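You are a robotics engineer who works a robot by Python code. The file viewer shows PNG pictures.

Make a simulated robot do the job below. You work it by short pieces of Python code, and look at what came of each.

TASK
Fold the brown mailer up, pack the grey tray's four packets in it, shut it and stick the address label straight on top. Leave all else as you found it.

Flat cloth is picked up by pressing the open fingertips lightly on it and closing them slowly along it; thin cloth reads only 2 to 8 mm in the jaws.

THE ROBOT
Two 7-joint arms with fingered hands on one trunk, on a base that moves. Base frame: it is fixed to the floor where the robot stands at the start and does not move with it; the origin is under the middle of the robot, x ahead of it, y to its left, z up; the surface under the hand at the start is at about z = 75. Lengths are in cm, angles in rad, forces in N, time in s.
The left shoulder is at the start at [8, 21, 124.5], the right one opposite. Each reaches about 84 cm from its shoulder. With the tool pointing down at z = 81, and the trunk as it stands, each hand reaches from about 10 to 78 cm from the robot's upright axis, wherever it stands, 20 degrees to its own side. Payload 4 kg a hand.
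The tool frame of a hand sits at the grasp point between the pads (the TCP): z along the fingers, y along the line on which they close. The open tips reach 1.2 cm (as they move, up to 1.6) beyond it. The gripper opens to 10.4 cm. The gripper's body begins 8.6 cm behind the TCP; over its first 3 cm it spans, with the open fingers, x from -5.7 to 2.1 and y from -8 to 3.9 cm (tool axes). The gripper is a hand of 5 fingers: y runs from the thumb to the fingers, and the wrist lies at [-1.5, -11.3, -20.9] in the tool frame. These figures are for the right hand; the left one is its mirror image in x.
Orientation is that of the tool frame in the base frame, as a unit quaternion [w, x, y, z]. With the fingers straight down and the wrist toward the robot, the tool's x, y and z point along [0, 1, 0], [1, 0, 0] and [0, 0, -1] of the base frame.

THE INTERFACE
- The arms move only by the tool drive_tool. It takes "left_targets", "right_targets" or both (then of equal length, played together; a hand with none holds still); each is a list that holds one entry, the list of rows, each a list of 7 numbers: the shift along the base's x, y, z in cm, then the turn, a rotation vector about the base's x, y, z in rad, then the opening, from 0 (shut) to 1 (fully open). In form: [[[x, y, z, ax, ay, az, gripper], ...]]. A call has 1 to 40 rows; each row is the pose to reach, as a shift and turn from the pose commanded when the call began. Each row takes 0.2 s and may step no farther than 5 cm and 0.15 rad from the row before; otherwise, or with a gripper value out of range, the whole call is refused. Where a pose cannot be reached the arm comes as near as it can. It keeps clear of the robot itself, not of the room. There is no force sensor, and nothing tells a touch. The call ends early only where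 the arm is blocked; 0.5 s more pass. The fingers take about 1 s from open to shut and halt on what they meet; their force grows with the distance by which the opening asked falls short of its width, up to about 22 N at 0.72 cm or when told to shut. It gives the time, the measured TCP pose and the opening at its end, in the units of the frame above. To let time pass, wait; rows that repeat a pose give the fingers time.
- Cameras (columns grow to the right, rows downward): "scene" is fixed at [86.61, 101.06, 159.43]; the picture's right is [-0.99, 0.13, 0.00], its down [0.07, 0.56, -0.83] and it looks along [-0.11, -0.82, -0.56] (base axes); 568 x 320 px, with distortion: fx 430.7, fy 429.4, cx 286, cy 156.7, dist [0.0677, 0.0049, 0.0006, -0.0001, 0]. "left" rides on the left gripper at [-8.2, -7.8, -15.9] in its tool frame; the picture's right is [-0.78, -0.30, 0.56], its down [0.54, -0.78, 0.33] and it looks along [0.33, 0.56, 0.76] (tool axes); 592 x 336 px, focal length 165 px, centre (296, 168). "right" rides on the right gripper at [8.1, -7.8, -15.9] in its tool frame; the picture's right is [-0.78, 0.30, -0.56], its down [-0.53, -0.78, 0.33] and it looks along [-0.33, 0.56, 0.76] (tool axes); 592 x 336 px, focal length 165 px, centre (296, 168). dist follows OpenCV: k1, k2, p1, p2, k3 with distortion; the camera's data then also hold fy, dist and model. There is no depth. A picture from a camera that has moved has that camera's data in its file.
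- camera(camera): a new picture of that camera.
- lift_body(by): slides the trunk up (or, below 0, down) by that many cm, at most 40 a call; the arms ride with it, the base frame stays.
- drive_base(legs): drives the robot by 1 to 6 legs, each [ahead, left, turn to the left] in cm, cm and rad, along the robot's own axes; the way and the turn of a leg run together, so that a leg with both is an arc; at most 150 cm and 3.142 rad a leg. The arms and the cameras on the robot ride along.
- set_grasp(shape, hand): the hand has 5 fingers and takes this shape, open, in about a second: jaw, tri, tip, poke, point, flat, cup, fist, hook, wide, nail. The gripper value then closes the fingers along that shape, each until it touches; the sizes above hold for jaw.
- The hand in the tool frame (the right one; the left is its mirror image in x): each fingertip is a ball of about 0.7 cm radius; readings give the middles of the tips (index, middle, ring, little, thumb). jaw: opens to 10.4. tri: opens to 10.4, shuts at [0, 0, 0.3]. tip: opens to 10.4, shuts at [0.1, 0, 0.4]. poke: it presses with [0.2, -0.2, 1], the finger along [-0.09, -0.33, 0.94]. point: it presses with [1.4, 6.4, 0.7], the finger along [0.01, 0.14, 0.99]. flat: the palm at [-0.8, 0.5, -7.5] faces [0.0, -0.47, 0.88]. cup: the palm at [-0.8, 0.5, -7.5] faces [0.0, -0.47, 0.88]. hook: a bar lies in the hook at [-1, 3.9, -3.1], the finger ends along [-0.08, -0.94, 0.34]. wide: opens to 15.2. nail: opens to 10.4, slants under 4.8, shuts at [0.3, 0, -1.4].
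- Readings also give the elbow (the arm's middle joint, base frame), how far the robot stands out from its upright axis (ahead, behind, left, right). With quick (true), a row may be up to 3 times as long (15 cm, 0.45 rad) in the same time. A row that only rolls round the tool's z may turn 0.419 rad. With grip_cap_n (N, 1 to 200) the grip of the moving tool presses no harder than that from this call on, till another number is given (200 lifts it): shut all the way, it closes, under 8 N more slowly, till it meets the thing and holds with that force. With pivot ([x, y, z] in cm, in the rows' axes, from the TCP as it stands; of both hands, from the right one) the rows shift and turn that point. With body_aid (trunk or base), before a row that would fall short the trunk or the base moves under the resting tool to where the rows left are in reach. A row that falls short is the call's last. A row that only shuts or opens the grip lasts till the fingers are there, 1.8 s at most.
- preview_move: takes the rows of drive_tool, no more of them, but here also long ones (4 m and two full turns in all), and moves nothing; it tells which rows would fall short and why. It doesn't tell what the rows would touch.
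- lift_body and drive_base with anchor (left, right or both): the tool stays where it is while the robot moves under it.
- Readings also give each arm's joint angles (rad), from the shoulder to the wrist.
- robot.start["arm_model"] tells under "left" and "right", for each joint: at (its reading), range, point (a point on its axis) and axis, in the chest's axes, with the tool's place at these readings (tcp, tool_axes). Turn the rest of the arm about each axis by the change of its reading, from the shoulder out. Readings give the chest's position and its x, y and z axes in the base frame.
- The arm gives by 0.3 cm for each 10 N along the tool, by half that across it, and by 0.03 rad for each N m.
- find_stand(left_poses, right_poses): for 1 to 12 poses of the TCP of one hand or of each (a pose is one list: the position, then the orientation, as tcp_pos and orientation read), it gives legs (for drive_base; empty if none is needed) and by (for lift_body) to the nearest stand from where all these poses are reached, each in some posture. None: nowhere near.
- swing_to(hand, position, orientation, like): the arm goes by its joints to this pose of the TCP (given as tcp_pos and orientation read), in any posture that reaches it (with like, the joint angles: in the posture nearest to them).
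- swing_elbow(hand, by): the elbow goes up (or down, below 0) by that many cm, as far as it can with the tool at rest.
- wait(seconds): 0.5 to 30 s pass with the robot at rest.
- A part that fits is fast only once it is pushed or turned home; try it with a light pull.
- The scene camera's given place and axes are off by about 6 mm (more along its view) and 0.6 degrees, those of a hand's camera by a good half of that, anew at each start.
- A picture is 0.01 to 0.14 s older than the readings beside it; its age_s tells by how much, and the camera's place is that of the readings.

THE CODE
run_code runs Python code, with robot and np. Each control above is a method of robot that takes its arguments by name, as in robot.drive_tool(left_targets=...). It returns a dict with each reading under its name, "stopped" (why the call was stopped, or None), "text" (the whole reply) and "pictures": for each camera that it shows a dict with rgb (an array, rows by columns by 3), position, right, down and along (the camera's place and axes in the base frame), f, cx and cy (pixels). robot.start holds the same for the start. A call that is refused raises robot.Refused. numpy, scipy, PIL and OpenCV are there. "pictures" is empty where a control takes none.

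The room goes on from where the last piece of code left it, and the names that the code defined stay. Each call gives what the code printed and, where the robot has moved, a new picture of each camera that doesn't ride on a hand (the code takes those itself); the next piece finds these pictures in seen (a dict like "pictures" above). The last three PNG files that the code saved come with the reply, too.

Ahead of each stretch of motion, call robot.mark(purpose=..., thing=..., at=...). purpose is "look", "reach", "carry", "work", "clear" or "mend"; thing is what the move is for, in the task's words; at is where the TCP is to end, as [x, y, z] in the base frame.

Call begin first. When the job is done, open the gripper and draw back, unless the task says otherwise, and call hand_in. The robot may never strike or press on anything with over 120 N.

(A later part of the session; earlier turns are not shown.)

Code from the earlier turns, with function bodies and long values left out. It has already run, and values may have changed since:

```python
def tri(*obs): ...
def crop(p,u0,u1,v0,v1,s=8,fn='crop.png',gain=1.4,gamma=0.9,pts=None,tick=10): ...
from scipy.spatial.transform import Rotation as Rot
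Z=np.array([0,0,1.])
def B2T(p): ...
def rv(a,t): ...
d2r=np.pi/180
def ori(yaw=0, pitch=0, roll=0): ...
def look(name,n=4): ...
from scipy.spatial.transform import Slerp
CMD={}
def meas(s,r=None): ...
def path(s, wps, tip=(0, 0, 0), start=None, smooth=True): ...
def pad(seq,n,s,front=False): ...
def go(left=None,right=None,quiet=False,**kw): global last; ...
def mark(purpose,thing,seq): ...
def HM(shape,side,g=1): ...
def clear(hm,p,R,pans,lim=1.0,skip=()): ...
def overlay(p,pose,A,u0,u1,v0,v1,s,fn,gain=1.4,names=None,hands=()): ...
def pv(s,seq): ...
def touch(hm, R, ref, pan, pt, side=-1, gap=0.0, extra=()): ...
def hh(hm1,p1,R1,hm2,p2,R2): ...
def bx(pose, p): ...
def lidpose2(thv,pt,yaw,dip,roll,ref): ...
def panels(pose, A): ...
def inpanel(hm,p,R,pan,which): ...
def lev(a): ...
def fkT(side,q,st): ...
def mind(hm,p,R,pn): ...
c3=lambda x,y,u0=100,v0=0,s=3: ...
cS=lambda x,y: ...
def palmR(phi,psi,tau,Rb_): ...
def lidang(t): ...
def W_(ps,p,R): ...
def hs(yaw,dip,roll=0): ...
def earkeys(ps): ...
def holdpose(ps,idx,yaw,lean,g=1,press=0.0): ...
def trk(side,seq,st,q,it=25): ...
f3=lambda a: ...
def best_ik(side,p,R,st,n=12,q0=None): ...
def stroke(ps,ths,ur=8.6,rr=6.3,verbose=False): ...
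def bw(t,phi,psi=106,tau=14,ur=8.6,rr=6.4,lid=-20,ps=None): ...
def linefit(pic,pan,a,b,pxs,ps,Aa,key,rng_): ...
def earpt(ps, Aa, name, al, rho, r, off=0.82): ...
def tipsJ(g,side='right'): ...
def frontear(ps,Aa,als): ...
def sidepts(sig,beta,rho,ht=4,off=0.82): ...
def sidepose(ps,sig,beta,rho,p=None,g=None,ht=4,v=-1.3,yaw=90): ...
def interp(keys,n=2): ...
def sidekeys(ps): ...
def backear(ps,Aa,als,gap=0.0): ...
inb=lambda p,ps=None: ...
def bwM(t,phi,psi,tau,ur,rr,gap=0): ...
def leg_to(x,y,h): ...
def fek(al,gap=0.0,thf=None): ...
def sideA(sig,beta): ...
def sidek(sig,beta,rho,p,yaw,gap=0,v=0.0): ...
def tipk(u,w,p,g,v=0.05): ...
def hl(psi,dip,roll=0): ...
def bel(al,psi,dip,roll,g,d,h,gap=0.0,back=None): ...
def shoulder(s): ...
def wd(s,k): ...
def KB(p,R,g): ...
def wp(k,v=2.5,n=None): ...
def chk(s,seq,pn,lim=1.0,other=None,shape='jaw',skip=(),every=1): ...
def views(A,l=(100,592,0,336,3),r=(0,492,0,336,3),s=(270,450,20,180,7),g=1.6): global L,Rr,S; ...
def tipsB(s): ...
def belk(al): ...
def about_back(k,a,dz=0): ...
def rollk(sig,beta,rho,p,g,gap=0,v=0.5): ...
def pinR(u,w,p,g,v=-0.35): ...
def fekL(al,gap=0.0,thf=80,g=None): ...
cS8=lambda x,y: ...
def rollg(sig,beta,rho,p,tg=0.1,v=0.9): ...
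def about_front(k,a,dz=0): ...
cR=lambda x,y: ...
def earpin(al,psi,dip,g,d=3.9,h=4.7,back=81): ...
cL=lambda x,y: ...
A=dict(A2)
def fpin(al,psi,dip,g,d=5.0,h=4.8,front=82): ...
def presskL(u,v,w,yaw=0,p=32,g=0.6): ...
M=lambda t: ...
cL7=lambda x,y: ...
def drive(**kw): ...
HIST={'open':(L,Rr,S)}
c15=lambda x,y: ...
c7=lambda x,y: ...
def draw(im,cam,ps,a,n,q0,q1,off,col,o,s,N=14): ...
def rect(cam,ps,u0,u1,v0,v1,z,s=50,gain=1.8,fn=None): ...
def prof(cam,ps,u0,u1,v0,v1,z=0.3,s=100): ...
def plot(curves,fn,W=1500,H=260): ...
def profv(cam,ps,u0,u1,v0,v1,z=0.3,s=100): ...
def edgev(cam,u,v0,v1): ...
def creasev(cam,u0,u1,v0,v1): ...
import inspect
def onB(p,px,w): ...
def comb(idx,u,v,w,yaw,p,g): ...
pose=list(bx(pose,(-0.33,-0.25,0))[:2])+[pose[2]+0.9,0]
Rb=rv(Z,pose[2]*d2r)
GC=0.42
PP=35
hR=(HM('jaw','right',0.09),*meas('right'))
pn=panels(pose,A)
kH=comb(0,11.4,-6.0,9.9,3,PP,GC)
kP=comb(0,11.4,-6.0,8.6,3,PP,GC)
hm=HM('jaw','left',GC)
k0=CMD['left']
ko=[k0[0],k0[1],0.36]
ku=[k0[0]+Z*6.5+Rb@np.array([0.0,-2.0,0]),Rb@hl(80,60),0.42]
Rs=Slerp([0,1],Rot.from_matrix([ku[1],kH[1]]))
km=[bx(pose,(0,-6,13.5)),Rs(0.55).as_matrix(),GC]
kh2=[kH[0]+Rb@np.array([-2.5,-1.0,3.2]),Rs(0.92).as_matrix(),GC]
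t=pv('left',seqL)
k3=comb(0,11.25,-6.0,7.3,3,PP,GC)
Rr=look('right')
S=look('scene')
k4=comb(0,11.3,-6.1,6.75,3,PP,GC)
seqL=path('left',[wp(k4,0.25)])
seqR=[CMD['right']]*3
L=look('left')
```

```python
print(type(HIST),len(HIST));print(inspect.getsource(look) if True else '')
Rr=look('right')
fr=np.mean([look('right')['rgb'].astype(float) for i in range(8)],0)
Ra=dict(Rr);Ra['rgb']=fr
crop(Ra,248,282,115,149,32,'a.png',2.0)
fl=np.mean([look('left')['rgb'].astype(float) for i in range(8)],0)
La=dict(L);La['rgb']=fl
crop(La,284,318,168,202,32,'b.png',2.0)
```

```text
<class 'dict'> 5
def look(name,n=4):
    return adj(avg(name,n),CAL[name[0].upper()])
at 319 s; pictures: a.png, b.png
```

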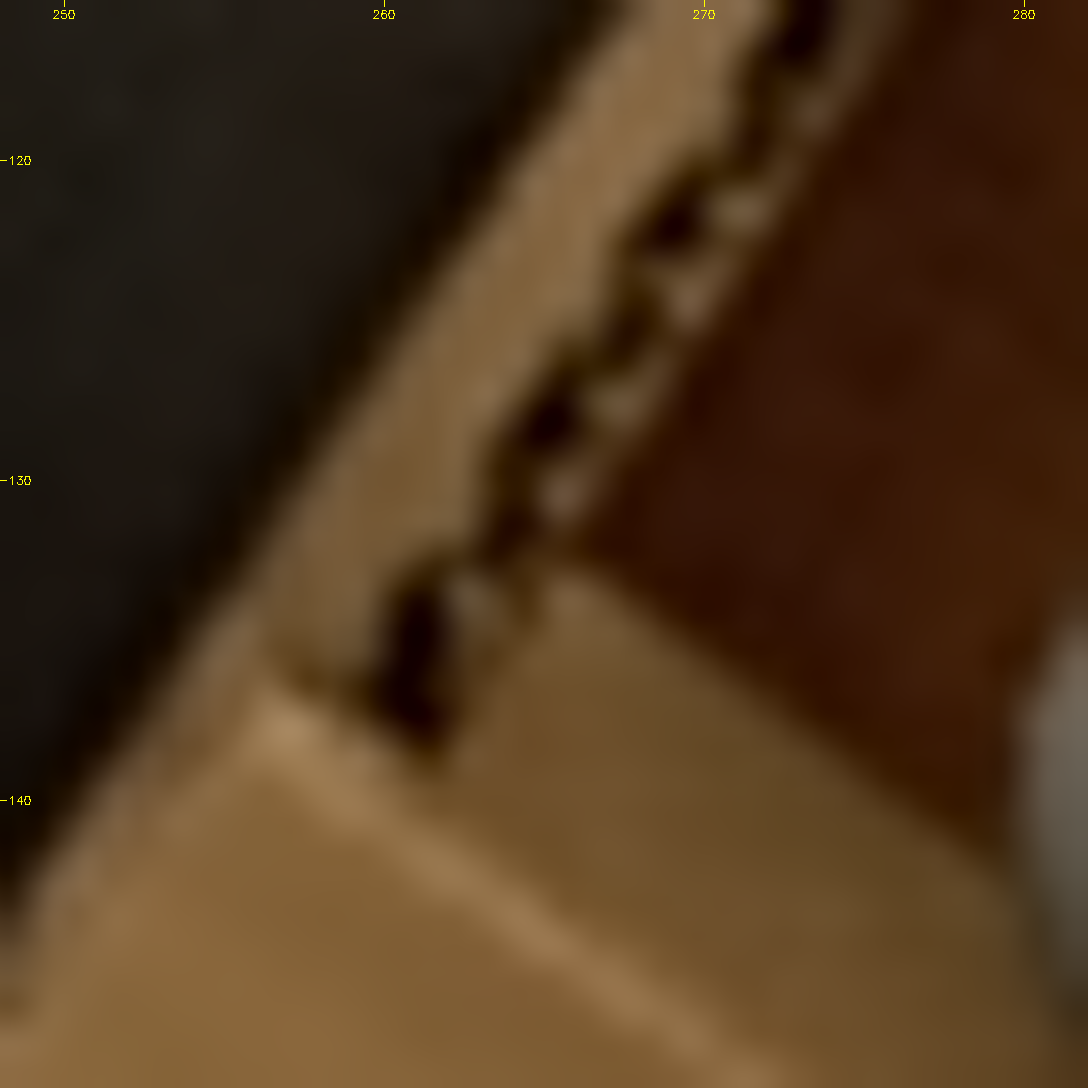

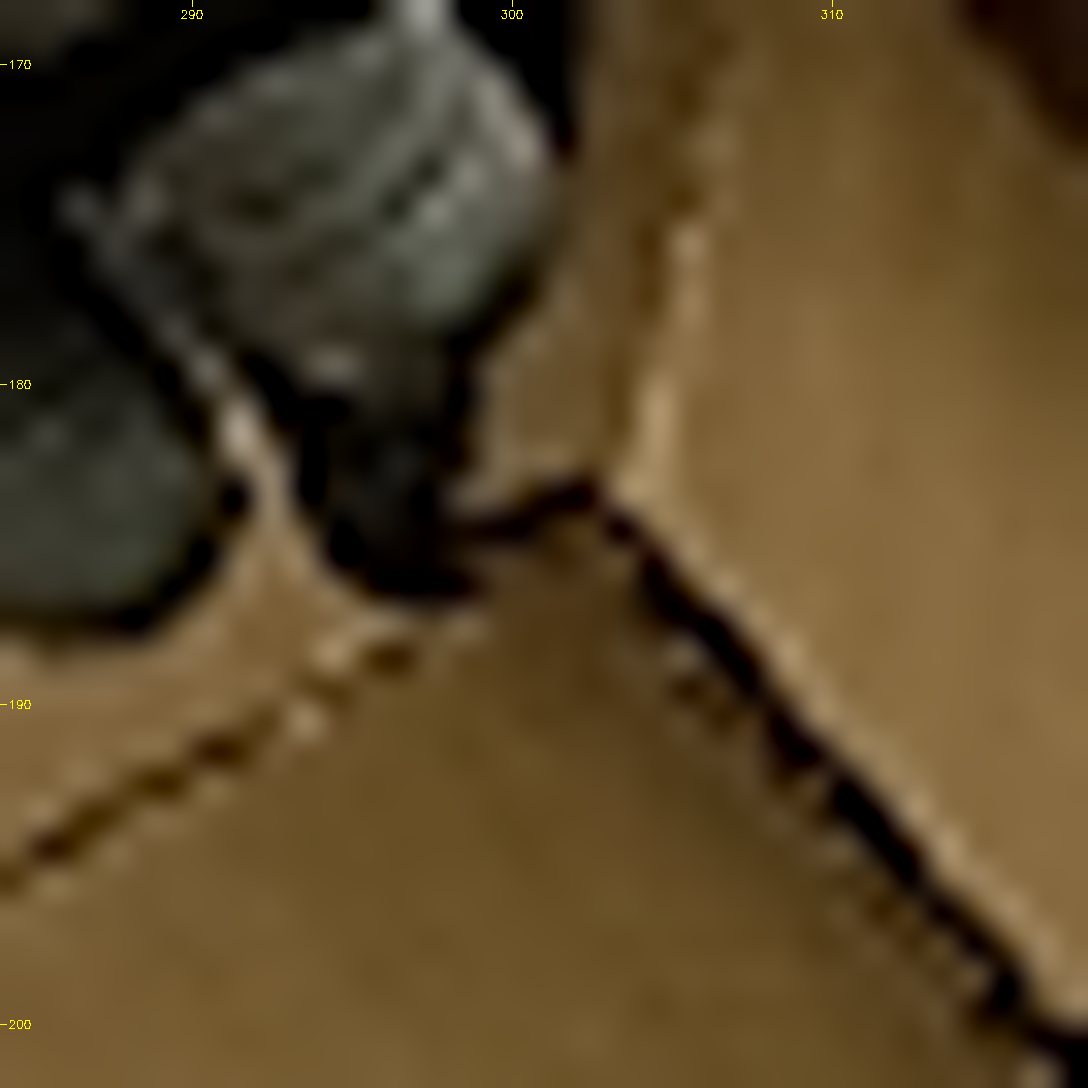

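```python
def endview(fn):
    global L
    L=look('left',8);p,R=meas('left');crop(L,284,318,168,202,28,fn,2.0)
k5=comb(0,11.4,-6.0,8.45,3,PP,GC)
seqL=path('left',[wp(k5,0.6)])+[k5]
mark('work','right inner wall: seat its tabs',seqL)
r=go(seqL,None)
print(tipsB('left')[0]);print(tipsB('right'))
endview('a.png')
k6=comb(0,11.38,-6.05,7.0,3,PP,GC)
seqL=path('left',[wp(k6,0.4)])
r=go(seqL,None)
print(tipsB('left')[0]);print(tipsB('right'))
endview('b.png')
r=go(None,[CMD['right']]*3,grip_cap_n=5)
print(tipsB('left')[0]);print(tipsB('right'))
endview('c.png')
```

```text
stopped: None t 320.1
left [19.99 -2.8   7.87] y [0.2  0.79 0.58] z [ 0.14  0.57 -0.81] w 4.13 q [ 0.09  1.46 -2.17  1.61 -0.21 -0.95  2.09] elb [-11. -29.  35.]
right [23.49  4.17  2.3 ] y [-0.95  0.3  -0.01] z [ 0.   -0.01 -1.  ] w 0.86 q [ 0.67  0.82 -0.91  1.25  1.06 -1.3  -0.73] elb [ 51. -22.  16.]
left err [0.   0.09 0.78] 0.015 tips [[-0.54, 1.84, 0.32], [1.08, 2.91, 0.38], [2.72, 2.91, 0.14], [4.31, 3.07, -1.2], [-0.05, -2.99, 0.25]]
right err [0.12 0.11 0.2 ] 0.01 tips [[0.7, 1.02, 0.3], [-1.25, 1.09, 0.14], [-2.8, 1.04, -0.06], [-4.3, 0.98, -1.28], [0.09, -0.77, 0.26]]
[11.36 -6.8   8.69]
[[11.16 -1.5   2.  ]
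 [11.1   0.45  2.15]
 [11.15  2.    2.34]
 [11.21  3.51  3.55]
 [12.96 -0.9   2.05]]
stopped: None t 321.4
left [19.93 -3.11  7.05] y [0.2  0.77 0.6 ] z [ 0.15  0.58 -0.8 ] w 4.55 q [ 0.09  1.44 -2.19  1.6  -0.26 -0.96  2.13] elb [-11. -29.  34.]
right [23.47  4.15  2.31] y [-0.95  0.3  -0.01] z [ 0.   -0.01 -1.  ] w 0.84 q [ 0.66  0.83 -0.91  1.24  1.06 -1.3  -0.73] elb [ 51. -22.  15.]
left err [-0.02 -0.17  1.41] 0.035 tips [[-0.63, 3.33, 0.42], [1.08, 2.91, 0.38], [2.72, 2.91, 0.14], [4.31, 3.07, -1.2], [-0.05, -2.99, 0.25]]
right err [0.1  0.09 0.21] 0.009 tips [[0.7, 1.02, 0.3], [-1.25, 1.09, 0.14], [-2.8, 1.04, -0.06], [-4.3, 0.98, -1.28], [0.0, -0.83, 0.2]]
[11.43 -5.88  8.72]
[[11.15 -1.53  2.01]
 [11.09  0.42  2.16]
 [11.14  1.97  2.35]
 [11.2   3.48  3.57]
 [13.   -0.84  2.11]]
stopped: None t 323.7
left [20.02 -2.74  7.15] y [0.19 0.77 0.6 ] z [ 0.15  0.58 -0.8 ] w 4.5 q [ 0.09  1.44 -2.19  1.6  -0.26 -0.96  2.13] elb [-11. -29.  34.]
right [23.45  4.18  2.31] y [-0.95  0.3  -0.  ] z [ 0.   -0.01 -1.  ] w 0.8 q [ 0.66  0.83 -0.91  1.24  1.06 -1.3  -0.73] elb [ 51. -22.  15.]
left err [0.07 0.2  1.51] 0.038 tips [[-0.6, 3.1, 0.4], [1.08, 2.91, 0.38], [2.72, 2.91, 0.14], [4.31, 3.07, -1.2], [-0.05, -2.99, 0.25]]
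right err [0.08 0.13 0.21] 0.006 tips [[0.59, 1.14, 0.4], [-1.08, 1.11, 0.31], [-2.73, 1.15, 0.03], [-4.34, 0.98, -1.28], [-0.07, -1.03, 0.28]]
[11.37 -5.7   8.71]
[[11.   -1.4   1.91]
 [11.03  0.27  1.99]
 [10.99  1.92  2.26]
 [11.15  3.54  3.56]
 [13.17 -0.74  2.03]]
at 324 s; pictures: scene, a.png, b.png, c.png
```

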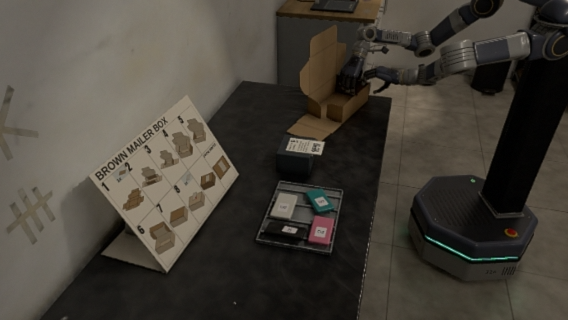

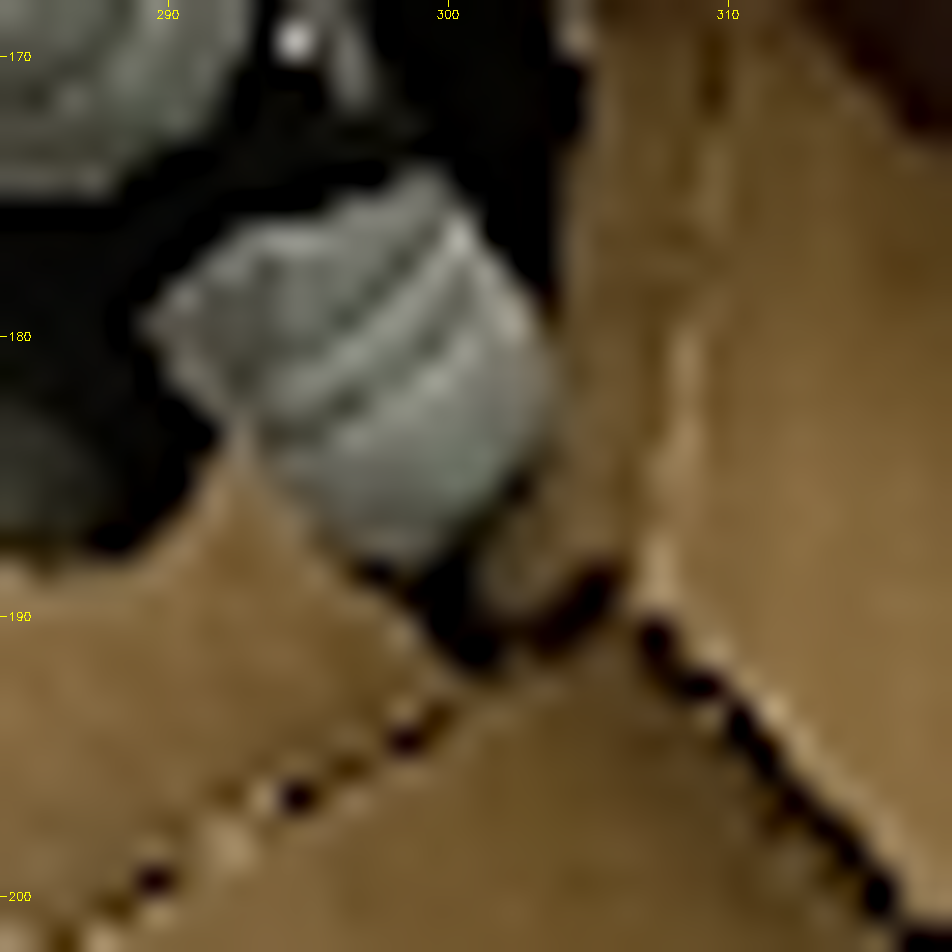

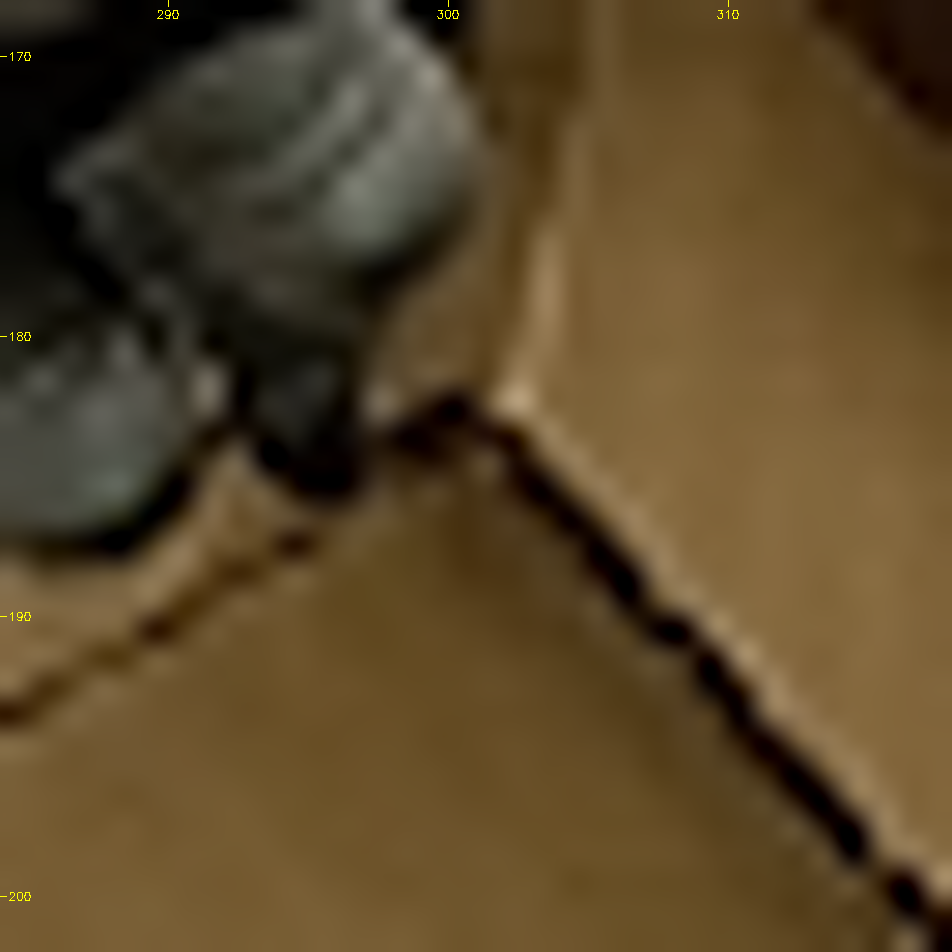

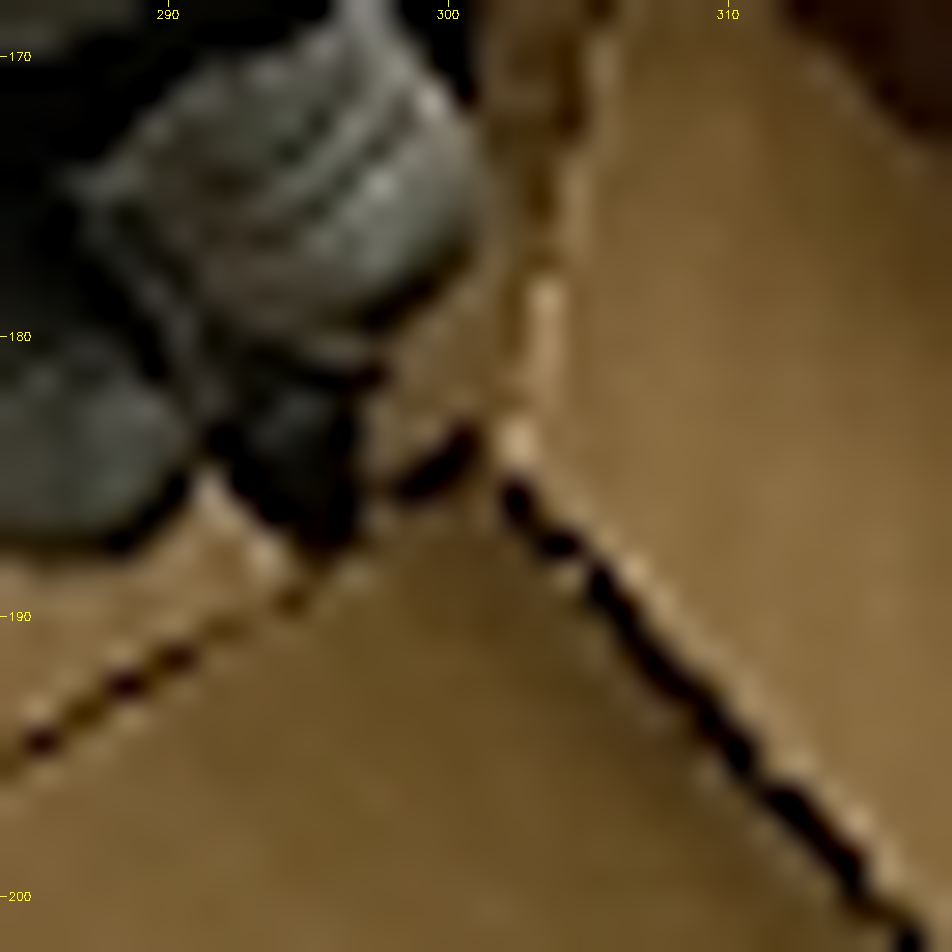

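```python
kH=comb(0,11.4,-6.0,10.4,3,PP,GC)
seqL=path('left',[wp(kH,0.9)])
mark('clear','right side wall',seqL)
r=go(seqL,None)
print(tipsB('left')[0]);print(tipsB('right'))
L=look('left',8);crop(L,290,324,176,210,28,'a.png',2.0)
Rr=look('right');crop(Rr,220,320,100,190,10,'b.png',2.0)
```

```text
stopped: None t 325.6
left [20.09 -2.79  9.05] y [0.2  0.8  0.57] z [ 0.14  0.55 -0.82] w 4.42 q [ 0.09  1.51 -2.16  1.64 -0.14 -0.94  2.07] elb [-11. -29.  36.]
right [23.3   4.29  2.4 ] y [-0.95  0.3  -0.  ] z [ 0.   -0.01 -1.  ] w 0.8 q [ 0.67  0.82 -0.91  1.24  1.06 -1.29 -0.73] elb [ 51. -22.  16.]
left err [0.11 0.1  0.01] 0.004 tips [[-0.63, 2.87, 0.41], [1.08, 2.91, 0.38], [2.72, 2.91, 0.14], [4.31, 3.07, -1.2], [-0.05, -2.99, 0.25]]
right err [-0.06  0.23  0.3 ] 0.007 tips [[0.59, 1.14, 0.4], [-1.08, 1.11, 0.31], [-2.73, 1.15, 0.03], [-4.29, 0.99, -1.32], [0.13, -1.02, 0.32]]
[11.51 -5.85 10.35]
[[10.83 -1.34  2.  ]
 [10.86  0.33  2.08]
 [10.83  1.98  2.35]
 [10.99  3.55  3.69]
 [12.99 -0.88  2.08]]
at 326 s; pictures: scene, a.png, b.png
```

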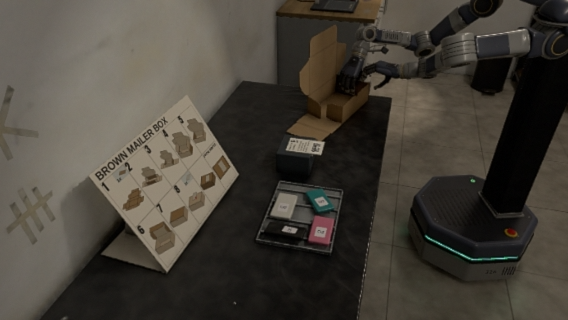

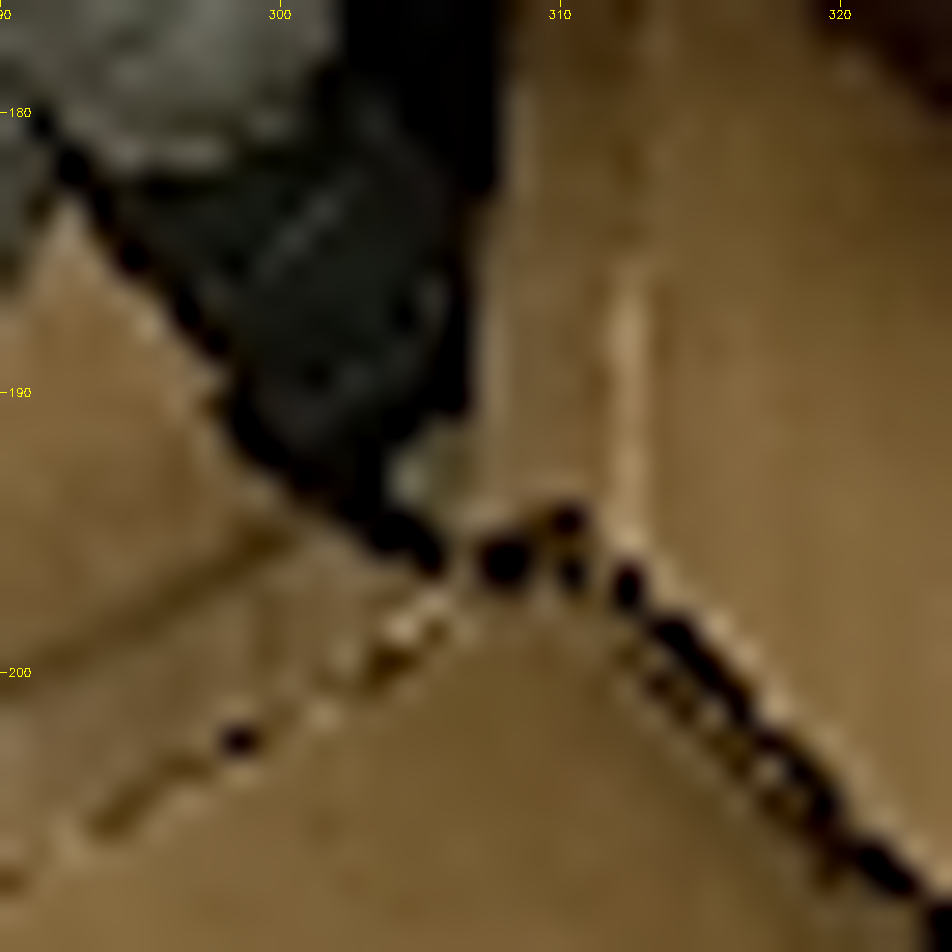

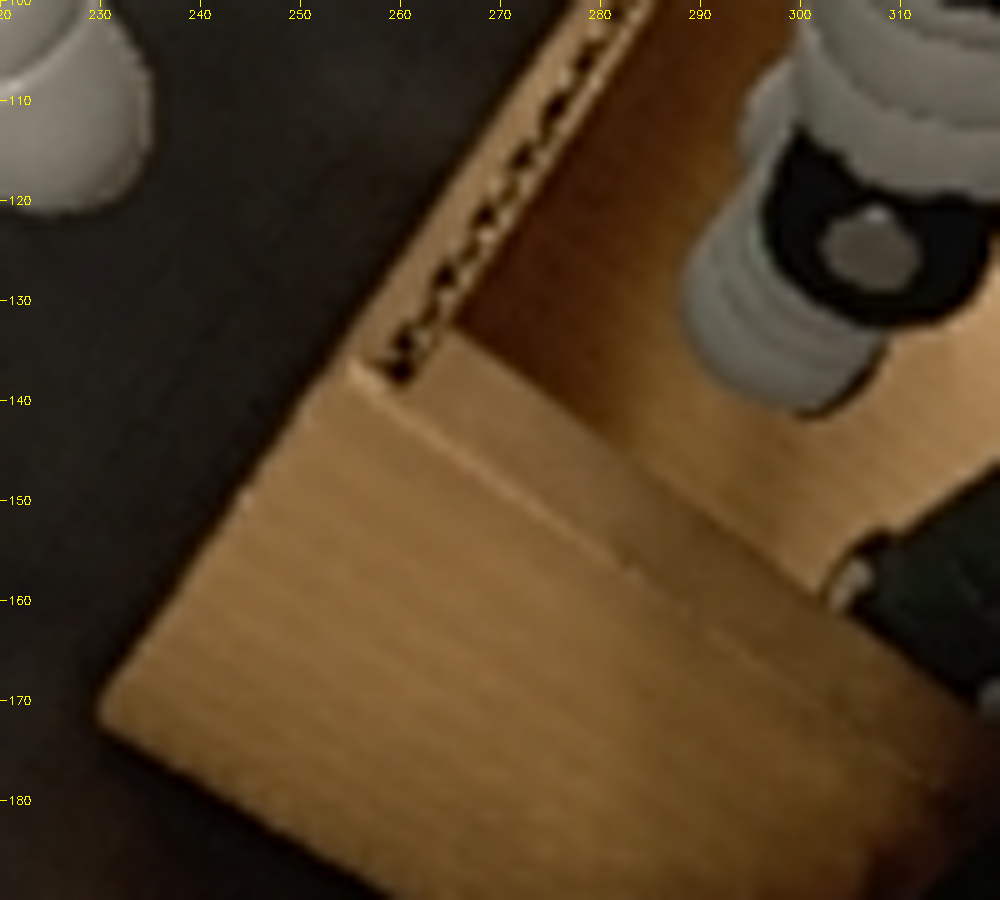

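```python
import linecache
ks=sorted([k for k in linecache.cache if str(k).startswith('code')],key=lambda s:int(s[4:]) if s[4:].isdigit() else 0)
print(len(ks),ks[:3],ks[-3:])
hits=[k for k in ks if any(('sidek(' in l or 'rollg(' in l or 'rollk(' in l) for l in linecache.getlines(k))]
print(hits)
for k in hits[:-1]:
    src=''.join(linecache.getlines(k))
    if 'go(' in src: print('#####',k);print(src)
```

```text
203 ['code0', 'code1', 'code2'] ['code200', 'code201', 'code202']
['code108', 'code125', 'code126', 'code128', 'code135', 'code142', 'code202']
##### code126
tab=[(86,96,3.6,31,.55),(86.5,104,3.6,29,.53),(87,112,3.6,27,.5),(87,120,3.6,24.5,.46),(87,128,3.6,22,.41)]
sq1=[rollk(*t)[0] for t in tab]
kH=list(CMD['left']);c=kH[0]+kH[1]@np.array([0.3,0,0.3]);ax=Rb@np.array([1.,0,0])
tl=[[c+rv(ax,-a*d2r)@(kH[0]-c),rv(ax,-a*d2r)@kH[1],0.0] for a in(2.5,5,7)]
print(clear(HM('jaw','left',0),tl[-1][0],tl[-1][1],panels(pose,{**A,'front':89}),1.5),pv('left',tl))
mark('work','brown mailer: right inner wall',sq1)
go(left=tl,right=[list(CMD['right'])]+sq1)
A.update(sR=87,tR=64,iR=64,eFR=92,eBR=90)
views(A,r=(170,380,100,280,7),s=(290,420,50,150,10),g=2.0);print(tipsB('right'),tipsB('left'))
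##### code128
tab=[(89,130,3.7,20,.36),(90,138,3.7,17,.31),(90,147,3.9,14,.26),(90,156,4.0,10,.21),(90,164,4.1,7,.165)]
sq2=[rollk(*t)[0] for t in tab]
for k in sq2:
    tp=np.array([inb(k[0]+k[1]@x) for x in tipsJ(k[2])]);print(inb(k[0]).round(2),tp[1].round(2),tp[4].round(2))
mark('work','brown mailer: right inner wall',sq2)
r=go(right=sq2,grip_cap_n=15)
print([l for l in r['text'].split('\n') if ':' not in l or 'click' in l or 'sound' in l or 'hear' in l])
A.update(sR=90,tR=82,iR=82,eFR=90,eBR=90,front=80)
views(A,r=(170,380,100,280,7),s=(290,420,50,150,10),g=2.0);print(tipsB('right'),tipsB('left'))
at 326 s; pictures: none, as the robot has not moved
```

```python
def panels(pose,A):
    def hinge(par,pt,ax,a):
        R,t=par;Rh=rv(ax,a*d2r);pt=np.array([*pt,0.]);return R@Rh,t+R@(pt-Rh@pt)
    base=(rv(Z,pose[2]*d2r),np.array([pose[0],pose[1],pose[3]+0.15]));o={}
    if len(pose)>4: base=hinge(hinge(base,(0,-7.6),[1,0,0],pose[4]),(0,0),[0,1,0],pose[5])
    def rect_(u0,u1,v0,v1):return [(u0,v0),(u1,v0),(u1,v1),(u0,v1)]
    o['base']=(*base,rect_(-12.1,12.1,-7.6,7.6))
    fr=hinge(base,(0,-7.6),[-1,0,0],A['front']);o['front']=(*fr,rect_(-11.8,11.8,-15.33,-7.6))
    bk=hinge(base,(0,7.6),[1,0,0],A['back']);o['back']=(*bk,rect_(-11.8,11.8,7.6,15.33))
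    ld=hinge(bk,(0,15.33),[1,0,0],A['lid']);o['lid']=(*ld,rect_(-11.05,11.05,15.33,30.15))
    o['tuck']=(*hinge(ld,(0,30.15),[1,0,0],A['tuck']),[(-10.8,30.15),(10.8,30.15),(10.6,36.3),(9.3,37.55),(-9.3,37.55),(-10.6,36.3)])
    for s,c in((1,'R'),(-1,'L')):
        m=lambda P:[(s*u,v) for u,v in P]
        o['eF'+c]=(*hinge(fr,(s*11.8,0),[0,-s,0],A['eF'+c]),m([(11.8,-7.95),(19.1,-7.95),(19.1,-13.6),(16.55,-14.88),(11.8,-15.15)]))
        o['eB'+c]=(*hinge(bk,(s*11.8,0),[0,-s,0],A['eB'+c]),m([(11.8,7.95),(19.1,7.95),(19.1,13.6),(16.55,14.88),(11.8,15.15)]))
        o['d'+c]=(*hinge(ld,(s*11.05,0),[0,-s,0],A['d'+c]),m([(11.05,15.5),(13,16.0),(15.3,17.7),(18,21.7),(18,27.1),(11.05,29.7)]))
        sw=hinge(base,(s*12.1,0),[0,-s,0],A['s'+c]);o['s'+c]=(*sw,m(rect_(12.1,19.9,-7.75,7.75)))
        tp_=hinge(sw,(s*19.9,0),[0,-s,0],A['t'+c]);o['t'+c]=(*tp_,m(rect_(19.9,20.6,-7.3,7.3)))
        o['i'+c]=(*hinge(tp_,(s*20.6,0),[0,-s,0],A['i'+c]),m([(20.6,-7.3),(28.15,-7.05),(28.15,7.05),(20.6,7.3)]))
    return o
A.update(front=91.5,back=91,tR=88,iR=92,eBL=77,eFL=95)
pose_now=list(pose);Rb_now=Rb.copy()
FING=['index','middle','ring','little']
def fing(g,side,extra=()):
    hm=HM('jaw',side,g);m=np.isin(hm[1],FING+list(extra));return (hm[0][m],hm[1][m])
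def earL(al,yaw,p,g,d,h,gap=0):
    R=Rb@ori(yaw,p);pn=panels(pose,{**A,'eBL':al})
    return [touch(fing(g,'left'),R,tipsJ(g,'left')[0],pn['eBL'],(-11.8-d,7.6+h),gap=gap),R,float(g)],pn
def sideL(sig,beta,rho,p,yaw,g=0.56,gap=0,v=0.0,**kw):
    R=Rb@ori(yaw,p);pn=panels(pose,{**A,'sL':sig,'tL':beta/2,'iL':beta/2,'eBL':92,'eFL':93,**kw})
    return [touch(fing(g,'left',['palm']),R,tipsJ(g,'left')[1],pn['iL'],(-20.6-rho,v),gap=gap),R,float(g)],pn
def rollL(sig,beta,rho,p,tg=0.1,v=0.5):
    g=0.3
    for i in range(5):
        k,pn=sideL(sig,beta,rho,p,-90,g,v=v);Rp,t,_=pn['sL'];d=-((k[0]+k[1]@tipsJ(g,'left')[4]-t)@Rp)[2]-0.85
        g=float(np.clip(g+(tg-d)/10.4/np.cos(p*d2r),0,1))
    return sideL(sig,beta,rho,p,-90,g,v=v)
pose=[8,-3,30,0];Rb=rv(Z,30*d2r)
kRn=pinR(12.1,2.45,0,0,v=-0.8);hR=(HM('jaw','right',0.09),kRn[0],kRn[1]);print('wdR',wd('right',kRn))
ek=[]
for a in [(77,-55,16,0,4.6,6.3),(95,-52,16,0,4.5,6.3),(115,-45,18,0,4.5,6.3),(135,-35,22,0,4.8,6.2),(152,-24,28,0,5.3,5.8),(168,-12,34,0,5.6,5.5)]:
    k,pn=earL(*a);ek.append(k);print(a[0],inb(k[0]).round(1),'wd %.0f'%wd('left',k),clear(HM('jaw','left',k[2]),k[0],k[1],pn,1.5))
plan=[(0,0,4.9,46,-72),(7,6,4.9,47,-72),(15,13,4.9,48,-73),(24,20,4.8,50,-75),(33,26,4.7,52,-77),(42,31,4.6,54,-79),(51,35,4.5,56,-81),(60,38,4.4,58,-84),(69,40,4.3,60,-86),(78,43,4.3,61,-88),(86,47,4.3,61,-90),(90,56,4.3,59,-90),(90,68,4.4,53,-90),(90,80,4.5,45,-90),(90,92,4.6,37,-90),(90,104,4.6,29,-90)]
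sk=[]
for a in plan:
    k,pn=sideL(*a);sk.append(k);print(a[:2],inb(k[0]+k[1]@tipsJ(k[2],'left')[1]).round(1),inb(k[0]+k[1]@tipsJ(k[2],'left')[4]).round(1),'wd %.0f'%wd('left',k),clear(HM('jaw','left',k[2]),k[0],k[1],pn,1.2),hh(HM('jaw','left',k[2]),k[0],k[1],*hR))
rk=[]
for a in [(90,114,4.6,22,1.0),(90,123,4.6,17,0.5),(90,131,4.7,14,0.15),(90,139,4.8,11,0),(90,148,4.9,8,0),(90,157,5.1,5,0),(90,166,5.3,3,0),(90,174,5.5,1,0),(90,180,5.6,0,0)]:
    k,pn=rollL(*a);rk.append(k);print(a[:2],round(k[2],2),inb(k[0]+k[1]@tipsJ(k[2],'left')[1]).round(1),inb(k[0]+k[1]@tipsJ(k[2],'left')[4]).round(1),'wd %.0f'%wd('left',k),clear(HM('jaw','left',k[2]),k[0],k[1],pn,1.2),hh(HM('jaw','left',k[2]),k[0],k[1],*hR))
print(pv('left',[KB((-6,-3,14),ori(-30,20),0.2)]+ek+[KB((-14,0,13),ori(-40,20),.3),KB((-32,0,3),ori(-66,26),.5)]+sk+rk))
print(pv('right',[kRn]))
pose=list(pose_now);Rb=Rb_now
```

```text
wdR 54.29569946384266
77 [-15.    3.3   6.6] wd 40 ['eBL-index 0.0', 'dL-little -0.9']
95 [-13.7   2.9   6.6] wd 39 ['lid-middle 1.4', 'eBL-index 0.0', 'dL-little -0.6']
115 [-12.1   2.7   6.5] wd 38 ['back-ring 1.1', 'lid-ring 0.9', 'eBL-index 0.0', 'dL-little -0.1']
135 [-10.4   2.8   6.4] wd 36 ['back-ring 1.0', 'lid-ring 0.7', 'eFL-thumb 0.9', 'eBL-middle 0.0', 'dL-little 0.6']
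152 [-8.7  3.1  5.9] wd 36 ['back-ring 1.1', 'lid-ring 1.0', 'eFL-thumb 1.4', 'eBL-middle 0.0', 'dL-ring 1.0']
168 [-7.4  4.2  5.5] wd 38 ['back-middle 0.8', 'lid-middle 0.7', 'eBL-middle 0.0', 'dL-ring 1.2']
(0, 0) [-25.5  -0.   -5.3] [-30.1  -2.7 -10.5] wd 56 ['iL-middle 0.0'] index/middle 33.1
(7, 6) [-26.4   0.   -2.2] [-30.9  -2.6  -7.5] wd 54 ['iL-middle 0.0'] index/middle 33.2
(15, 13) [-26.4  -0.    1.4] [-30.9  -2.5  -4. ] wd 52 ['iL-middle 0.0'] index/middle 32.6
(24, 20) [-25.   -0.    5.3] [-29.3  -2.3  -0.2] wd 51 ['iL-middle 0.0'] index/middle 31.0
(33, 26) [-22.9   0.    8.1] [-27.1  -2.1   2.5] wd 50 ['iL-middle 0.0'] index/middle 29.2
(42, 31) [-20.7   0.   10. ] [-24.8  -1.9   4.2] wd 49 ['iL-index 0.0'] index/middle 27.2
(51, 35) [-18.6  -0.   11.3] [-22.6  -1.7   5.3] wd 49 ['iL-index 0.0'] index/middle 25.4
(60, 38) [-16.5   0.   12.1] [-20.3  -1.5   6. ] wd 50 ['iL-index 0.0'] index/middle 23.4
(69, 40) [-14.3   0.   12.5] [-18.   -1.4   6.2] wd 50 ['iL-index 0.0'] middle/middle 21.4
(78, 43) [-12.1   0.   12.6] [-15.7  -1.2   6.2] wd 51 ['iL-middle 0.0'] middle/middle 19.2
(86, 47) [-10.1  -0.   12.3] [-13.8  -1.1   6. ] wd 51 ['sL-thumb 0.4', 'iL-middle 0.0'] middle/middle 17.2
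(90, 56) [-8.7 -0.  11.7] [-12.6  -1.1   5.5] wd 51 ['eFL-thumb 0.3', 'eBL-thumb 0.8', 'sL-thumb -0.3', 'iL-middle 0.0'] middle/middle 15.7
(90, 68) [-7.9  0.  10.9] [-12.5  -1.1   5.2] wd 50 ['eFL-thumb 0.2', 'eBL-thumb 0.8', 'sL-thumb -0.5', 'iL-middle 0.0'] middle/middle 14.9
(90, 80) [-7.4  0.  10.1] [-12.6  -1.1   5. ] wd 49 ['eFL-thumb 0.4', 'eBL-thumb 0.9', 'sL-thumb -0.3', 'iL-middle 0.0'] middle/middle 14.2
(90, 92) [-7.   0.   9.1] [-12.9  -1.1   4.8] wd 48 ['eFL-thumb 0.6', 'eBL-thumb 1.1', 'sL-thumb -0.0', 'iL-middle 0.0'] middle/middle 13.7
(90, 104) [-6.9  0.   8.1] [-13.4  -1.1   4.6] wd 47 ['eFL-thumb 1.1', 'sL-thumb 0.4', 'iL-middle 0.0'] middle/middle 13.3
(90, 114) 0.57 [-7.   0.5  7.2] [-14.   -0.6   4.6] wd 46 ['sL-thumb 1.0', 'iL-middle 0.0'] middle/middle 13.1
(90, 123) 0.48 [-7.2  0.5  6.5] [-13.5  -0.6   4.7] wd 46 ['eFL-thumb 1.2', 'sL-thumb 0.5', 'tL-thumb 1.2', 'iL-middle 0.0'] middle/middle 12.9
(90, 131) 0.42 [-7.4  0.5  5.8] [-13.1  -0.6   4.5] wd 46 ['eFL-thumb 0.8', 'eBL-thumb 0.9', 'sL-thumb 0.2', 'tL-thumb 0.8', 'iL-middle 0.0'] middle/middle 12.6
(90, 139) 0.37 [-7.7  0.5  5.1] [-13.   -0.6   4.2] wd 46 ['eFL-thumb 0.7', 'eBL-thumb 0.8', 'sL-thumb 0.0', 'tL-thumb 0.7', 'iL-middle 0.0'] middle/middle 12.5
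(90, 148) 0.32 [-8.1  0.5  4.4] [-13.   -0.6   3.9] wd 46 ['eFL-thumb 0.7', 'eBL-thumb 0.8', 'sL-thumb 0.0', 'tL-thumb 0.6', 'iL-middle 0.0'] middle/middle 12.5
(90, 157) 0.27 [-8.7  0.5  3.7] [-13.   -0.6   3.5] wd 46 ['eFL-thumb 0.7', 'eBL-thumb 0.8', 'sL-thumb 0.0', 'tL-thumb 0.6', 'iL-middle 0.0'] middle/middle 12.7
(90, 166) 0.2 [-9.3  0.5  3.1] [-12.9  -0.6   3. ] wd 46 ['eFL-thumb 0.7', 'eBL-thumb 0.8', 'sL-thumb 0.0', 'tL-thumb 0.7', 'iL-middle 0.0'] middle/middle 13.0
(90, 174) 0.14 [-10.    0.5   2.6] [-13.   -0.6   2.7] wd 46 ['eFL-index 0.6', 'eBL-middle 0.7', 'sL-thumb 0.0', 'tL-thumb 0.7', 'iL-middle 0.0'] middle/middle 13.4
(90, 180) 0.08 [-10.6   0.5   2.3] [-12.9  -0.6   2.5] wd 46 ['eFL-index 0.1', 'eBL-middle 0.2', 'sL-thumb 0.0', 'tL-thumb 0.7', 'iL-index 0.0'] middle/middle 13.9
every row is in reach
every row is in reach
at 326 s; pictures: scene
```

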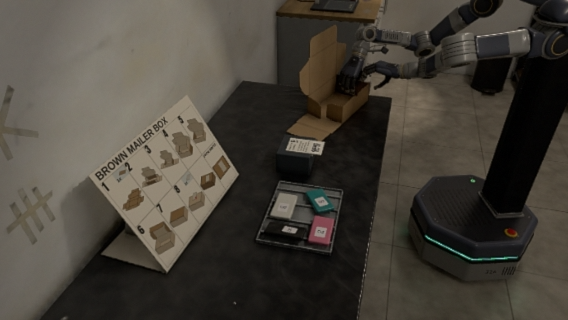

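```python
def carry_keys(side,ps0,ps1,n,k0,dz=0):
    # rigid planar move of the held box from ps0 to ps1, turning about the hand
    R0=rv(Z,ps0[2]*d2r);rel=R0.T@(k0[0]-[ps0[0],ps0[1],0]);p1=bx(ps1,rel);out=[];pss=[]
    for i in range(1,n+1):
        s=i/n;s=s*s*(3-2*s)*0.6+s*0.4
        a=ps0[2]+(ps1[2]-ps0[2])*s;p=k0[0]+(p1-k0[0])*s+Z*dz*min(1,i/2)
        out.append([p,rv(Z,(a-ps0[2])*d2r)@k0[1],k0[2]]);c=p-rv(Z,a*d2r)@rel;pss.append([c[0],c[1],a,0])
    return out,pss
ps1=[8,-3,32,0]
seqR,pss=carry_keys('right',pose,ps1,13,CMD['right'],0.3)
seqR=[list(CMD['right'])]*2+seqR;pss=[list(pose)]*2+pss
k0=CMD['left']
kA=[k0[0]+Rb@np.array([-0.8,-2.5,3.5]),k0[1],0.4]
kB=[bx(ps1,(-15.5,-1.5,12)),rv(Z,30*d2r)@ori(-40,24),0.15]
kM=[np.array([7.,-13.5,14.0]),Slerp([0,1],Rot.from_matrix([k0[1],kB[1]]))(0.5).as_matrix(),0.3]
seqL=path('left',[wp(kA,2),wp(kM,2.8),wp(kB,2.0)]);print(len(seqL),len(seqR))
n=max(len(seqL),len(seqR));seqL=pad(seqL,n,'left');seqR=pad(seqR,n,'right');pss+=[pss[-1]]*(n-len(pss))
for a,b,ps in zip(seqL,seqR,pss):
    pn=panels(ps,A);hm=HM('jaw','left',a[2])
    P=np.array([pn['iL'][0]@np.array([-28.4,v,0])+pn['iL'][1] for v in(-7.1,7.1)])
    print(np.round(ps[:3],1),P[:,:2].round(1).tolist(),clear(hm,a[0],a[1],pn,2.0),hh(hm,a[0],a[1],HM('jaw','right',0.09),b[0],b[1]))
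print(pv('left',seqL),pv('right',seqR))
```

```text
14 15
[ 12.1   8.6 -17.3] [[-17.1, 10.2], [-12.9, 23.8]] [] index/palm 3.4
[ 12.1   8.6 -17.3] [[-17.1, 10.2], [-12.9, 23.8]] [] index/palm 5.0
[ 11.8   8.1 -15.3] [[-17.5, 8.7], [-13.8, 22.4]] [] index/palm 6.5
[ 11.3   7.4 -12.4] [[-18.0, 6.6], [-14.9, 20.5]] [] index/palm 8.7
[10.8  6.6 -8.7] [[-18.4, 3.9], [-16.2, 17.9]] [] index/palm 11.1
[10.2  5.6 -4.6] [[-18.7, 0.8], [-17.6, 14.9]] [] index/palm 13.4
[9.6 4.5 0. ] [[-18.7, -2.6], [-18.8, 11.6]] [] index/palm 15.4
[9.2 3.3 4.9] [[-18.5, -6.2], [-19.7, 8.0]] [] index/palm 16.5
[8.8 2.1 9.8] [[-18.0, -9.7], [-20.4, 4.3]] [] index/palm 17.2
[ 8.4  1.  14.7] [[-17.2, -13.1], [-20.8, 0.7]] [] index/palm 18.1
[ 8.2 -0.1 19.3] [[-16.3, -16.2], [-20.9, -2.8]] [] index/index 18.9
[ 8.1 -1.1 23.5] [[-15.1, -18.9], [-20.8, -5.9]] [] index/index 19.8
[ 8.  -1.9 27.1] [[-14.0, -21.2], [-20.5, -8.5]] [] index/middle 20.6
[ 8.  -2.6 30. ] [[-13.1, -22.9], [-20.1, -10.6]] [] index/middle 21.3
[ 8. -3. 32.] [[-12.3, -24.1], [-19.8, -12.0]] [] index/middle 21.0
every row is in reach every row is in reach
at 326 s; pictures: scene
```

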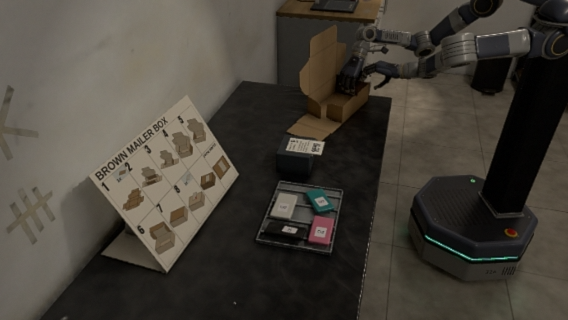

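```python
mark('carry','brown mailer: turn it so that its left panel overhangs the table edge',seqR)
r=go(seqL,seqR,grip_cap_n=200)
pose=list(ps1);Rb=rv(Z,pose[2]*d2r)
print(tipsB('right'))
views(A,l=(150,520,40,336,3),r=(180,492,0,280,4),s=(280,430,10,170,7))
```

```text
stopped: None t 330.5
left [ -4.24 -12.34  11.91] y [0.17 0.9  0.4 ] z [ 0.07  0.4  -0.91] w 1.7 q [ 1.03  1.62 -2.04  1.99  0.1  -0.41  1.52] elb [-27. -52.  39.]
right [18.76  2.77  2.52] y [-0.85 -0.52 -0.  ] z [ 0.  0. -1.] w 0.77 q [ 0.34  1.09 -0.88  0.71  1.39 -1.59 -1.58] elb [ 44. -16.  22.]
left err [ 0.11  0.14 -0.09] 0.009 tips [[-0.63, 1.41, 0.38], [1.14, 1.48, 0.44], [2.78, 1.62, 0.08], [4.14, 1.65, -1.14], [0.01, -1.64, 0.24]]
right err [-0.01  0.17  0.12] 0.01 tips [[0.41, 1.28, 0.39], [-1.11, 0.89, 0.22], [-2.64, 0.63, -0.03], [-4.16, 0.75, -1.16], [-0.03, -0.75, 0.22]]
[[10.9  -1.2   2.13]
 [11.3   0.31  2.3 ]
 [11.58  1.84  2.55]
 [11.47  3.36  3.68]
 [12.93 -0.78  2.3 ]]
at 330 s; pictures: scene, a.png, b.png, c.png
```

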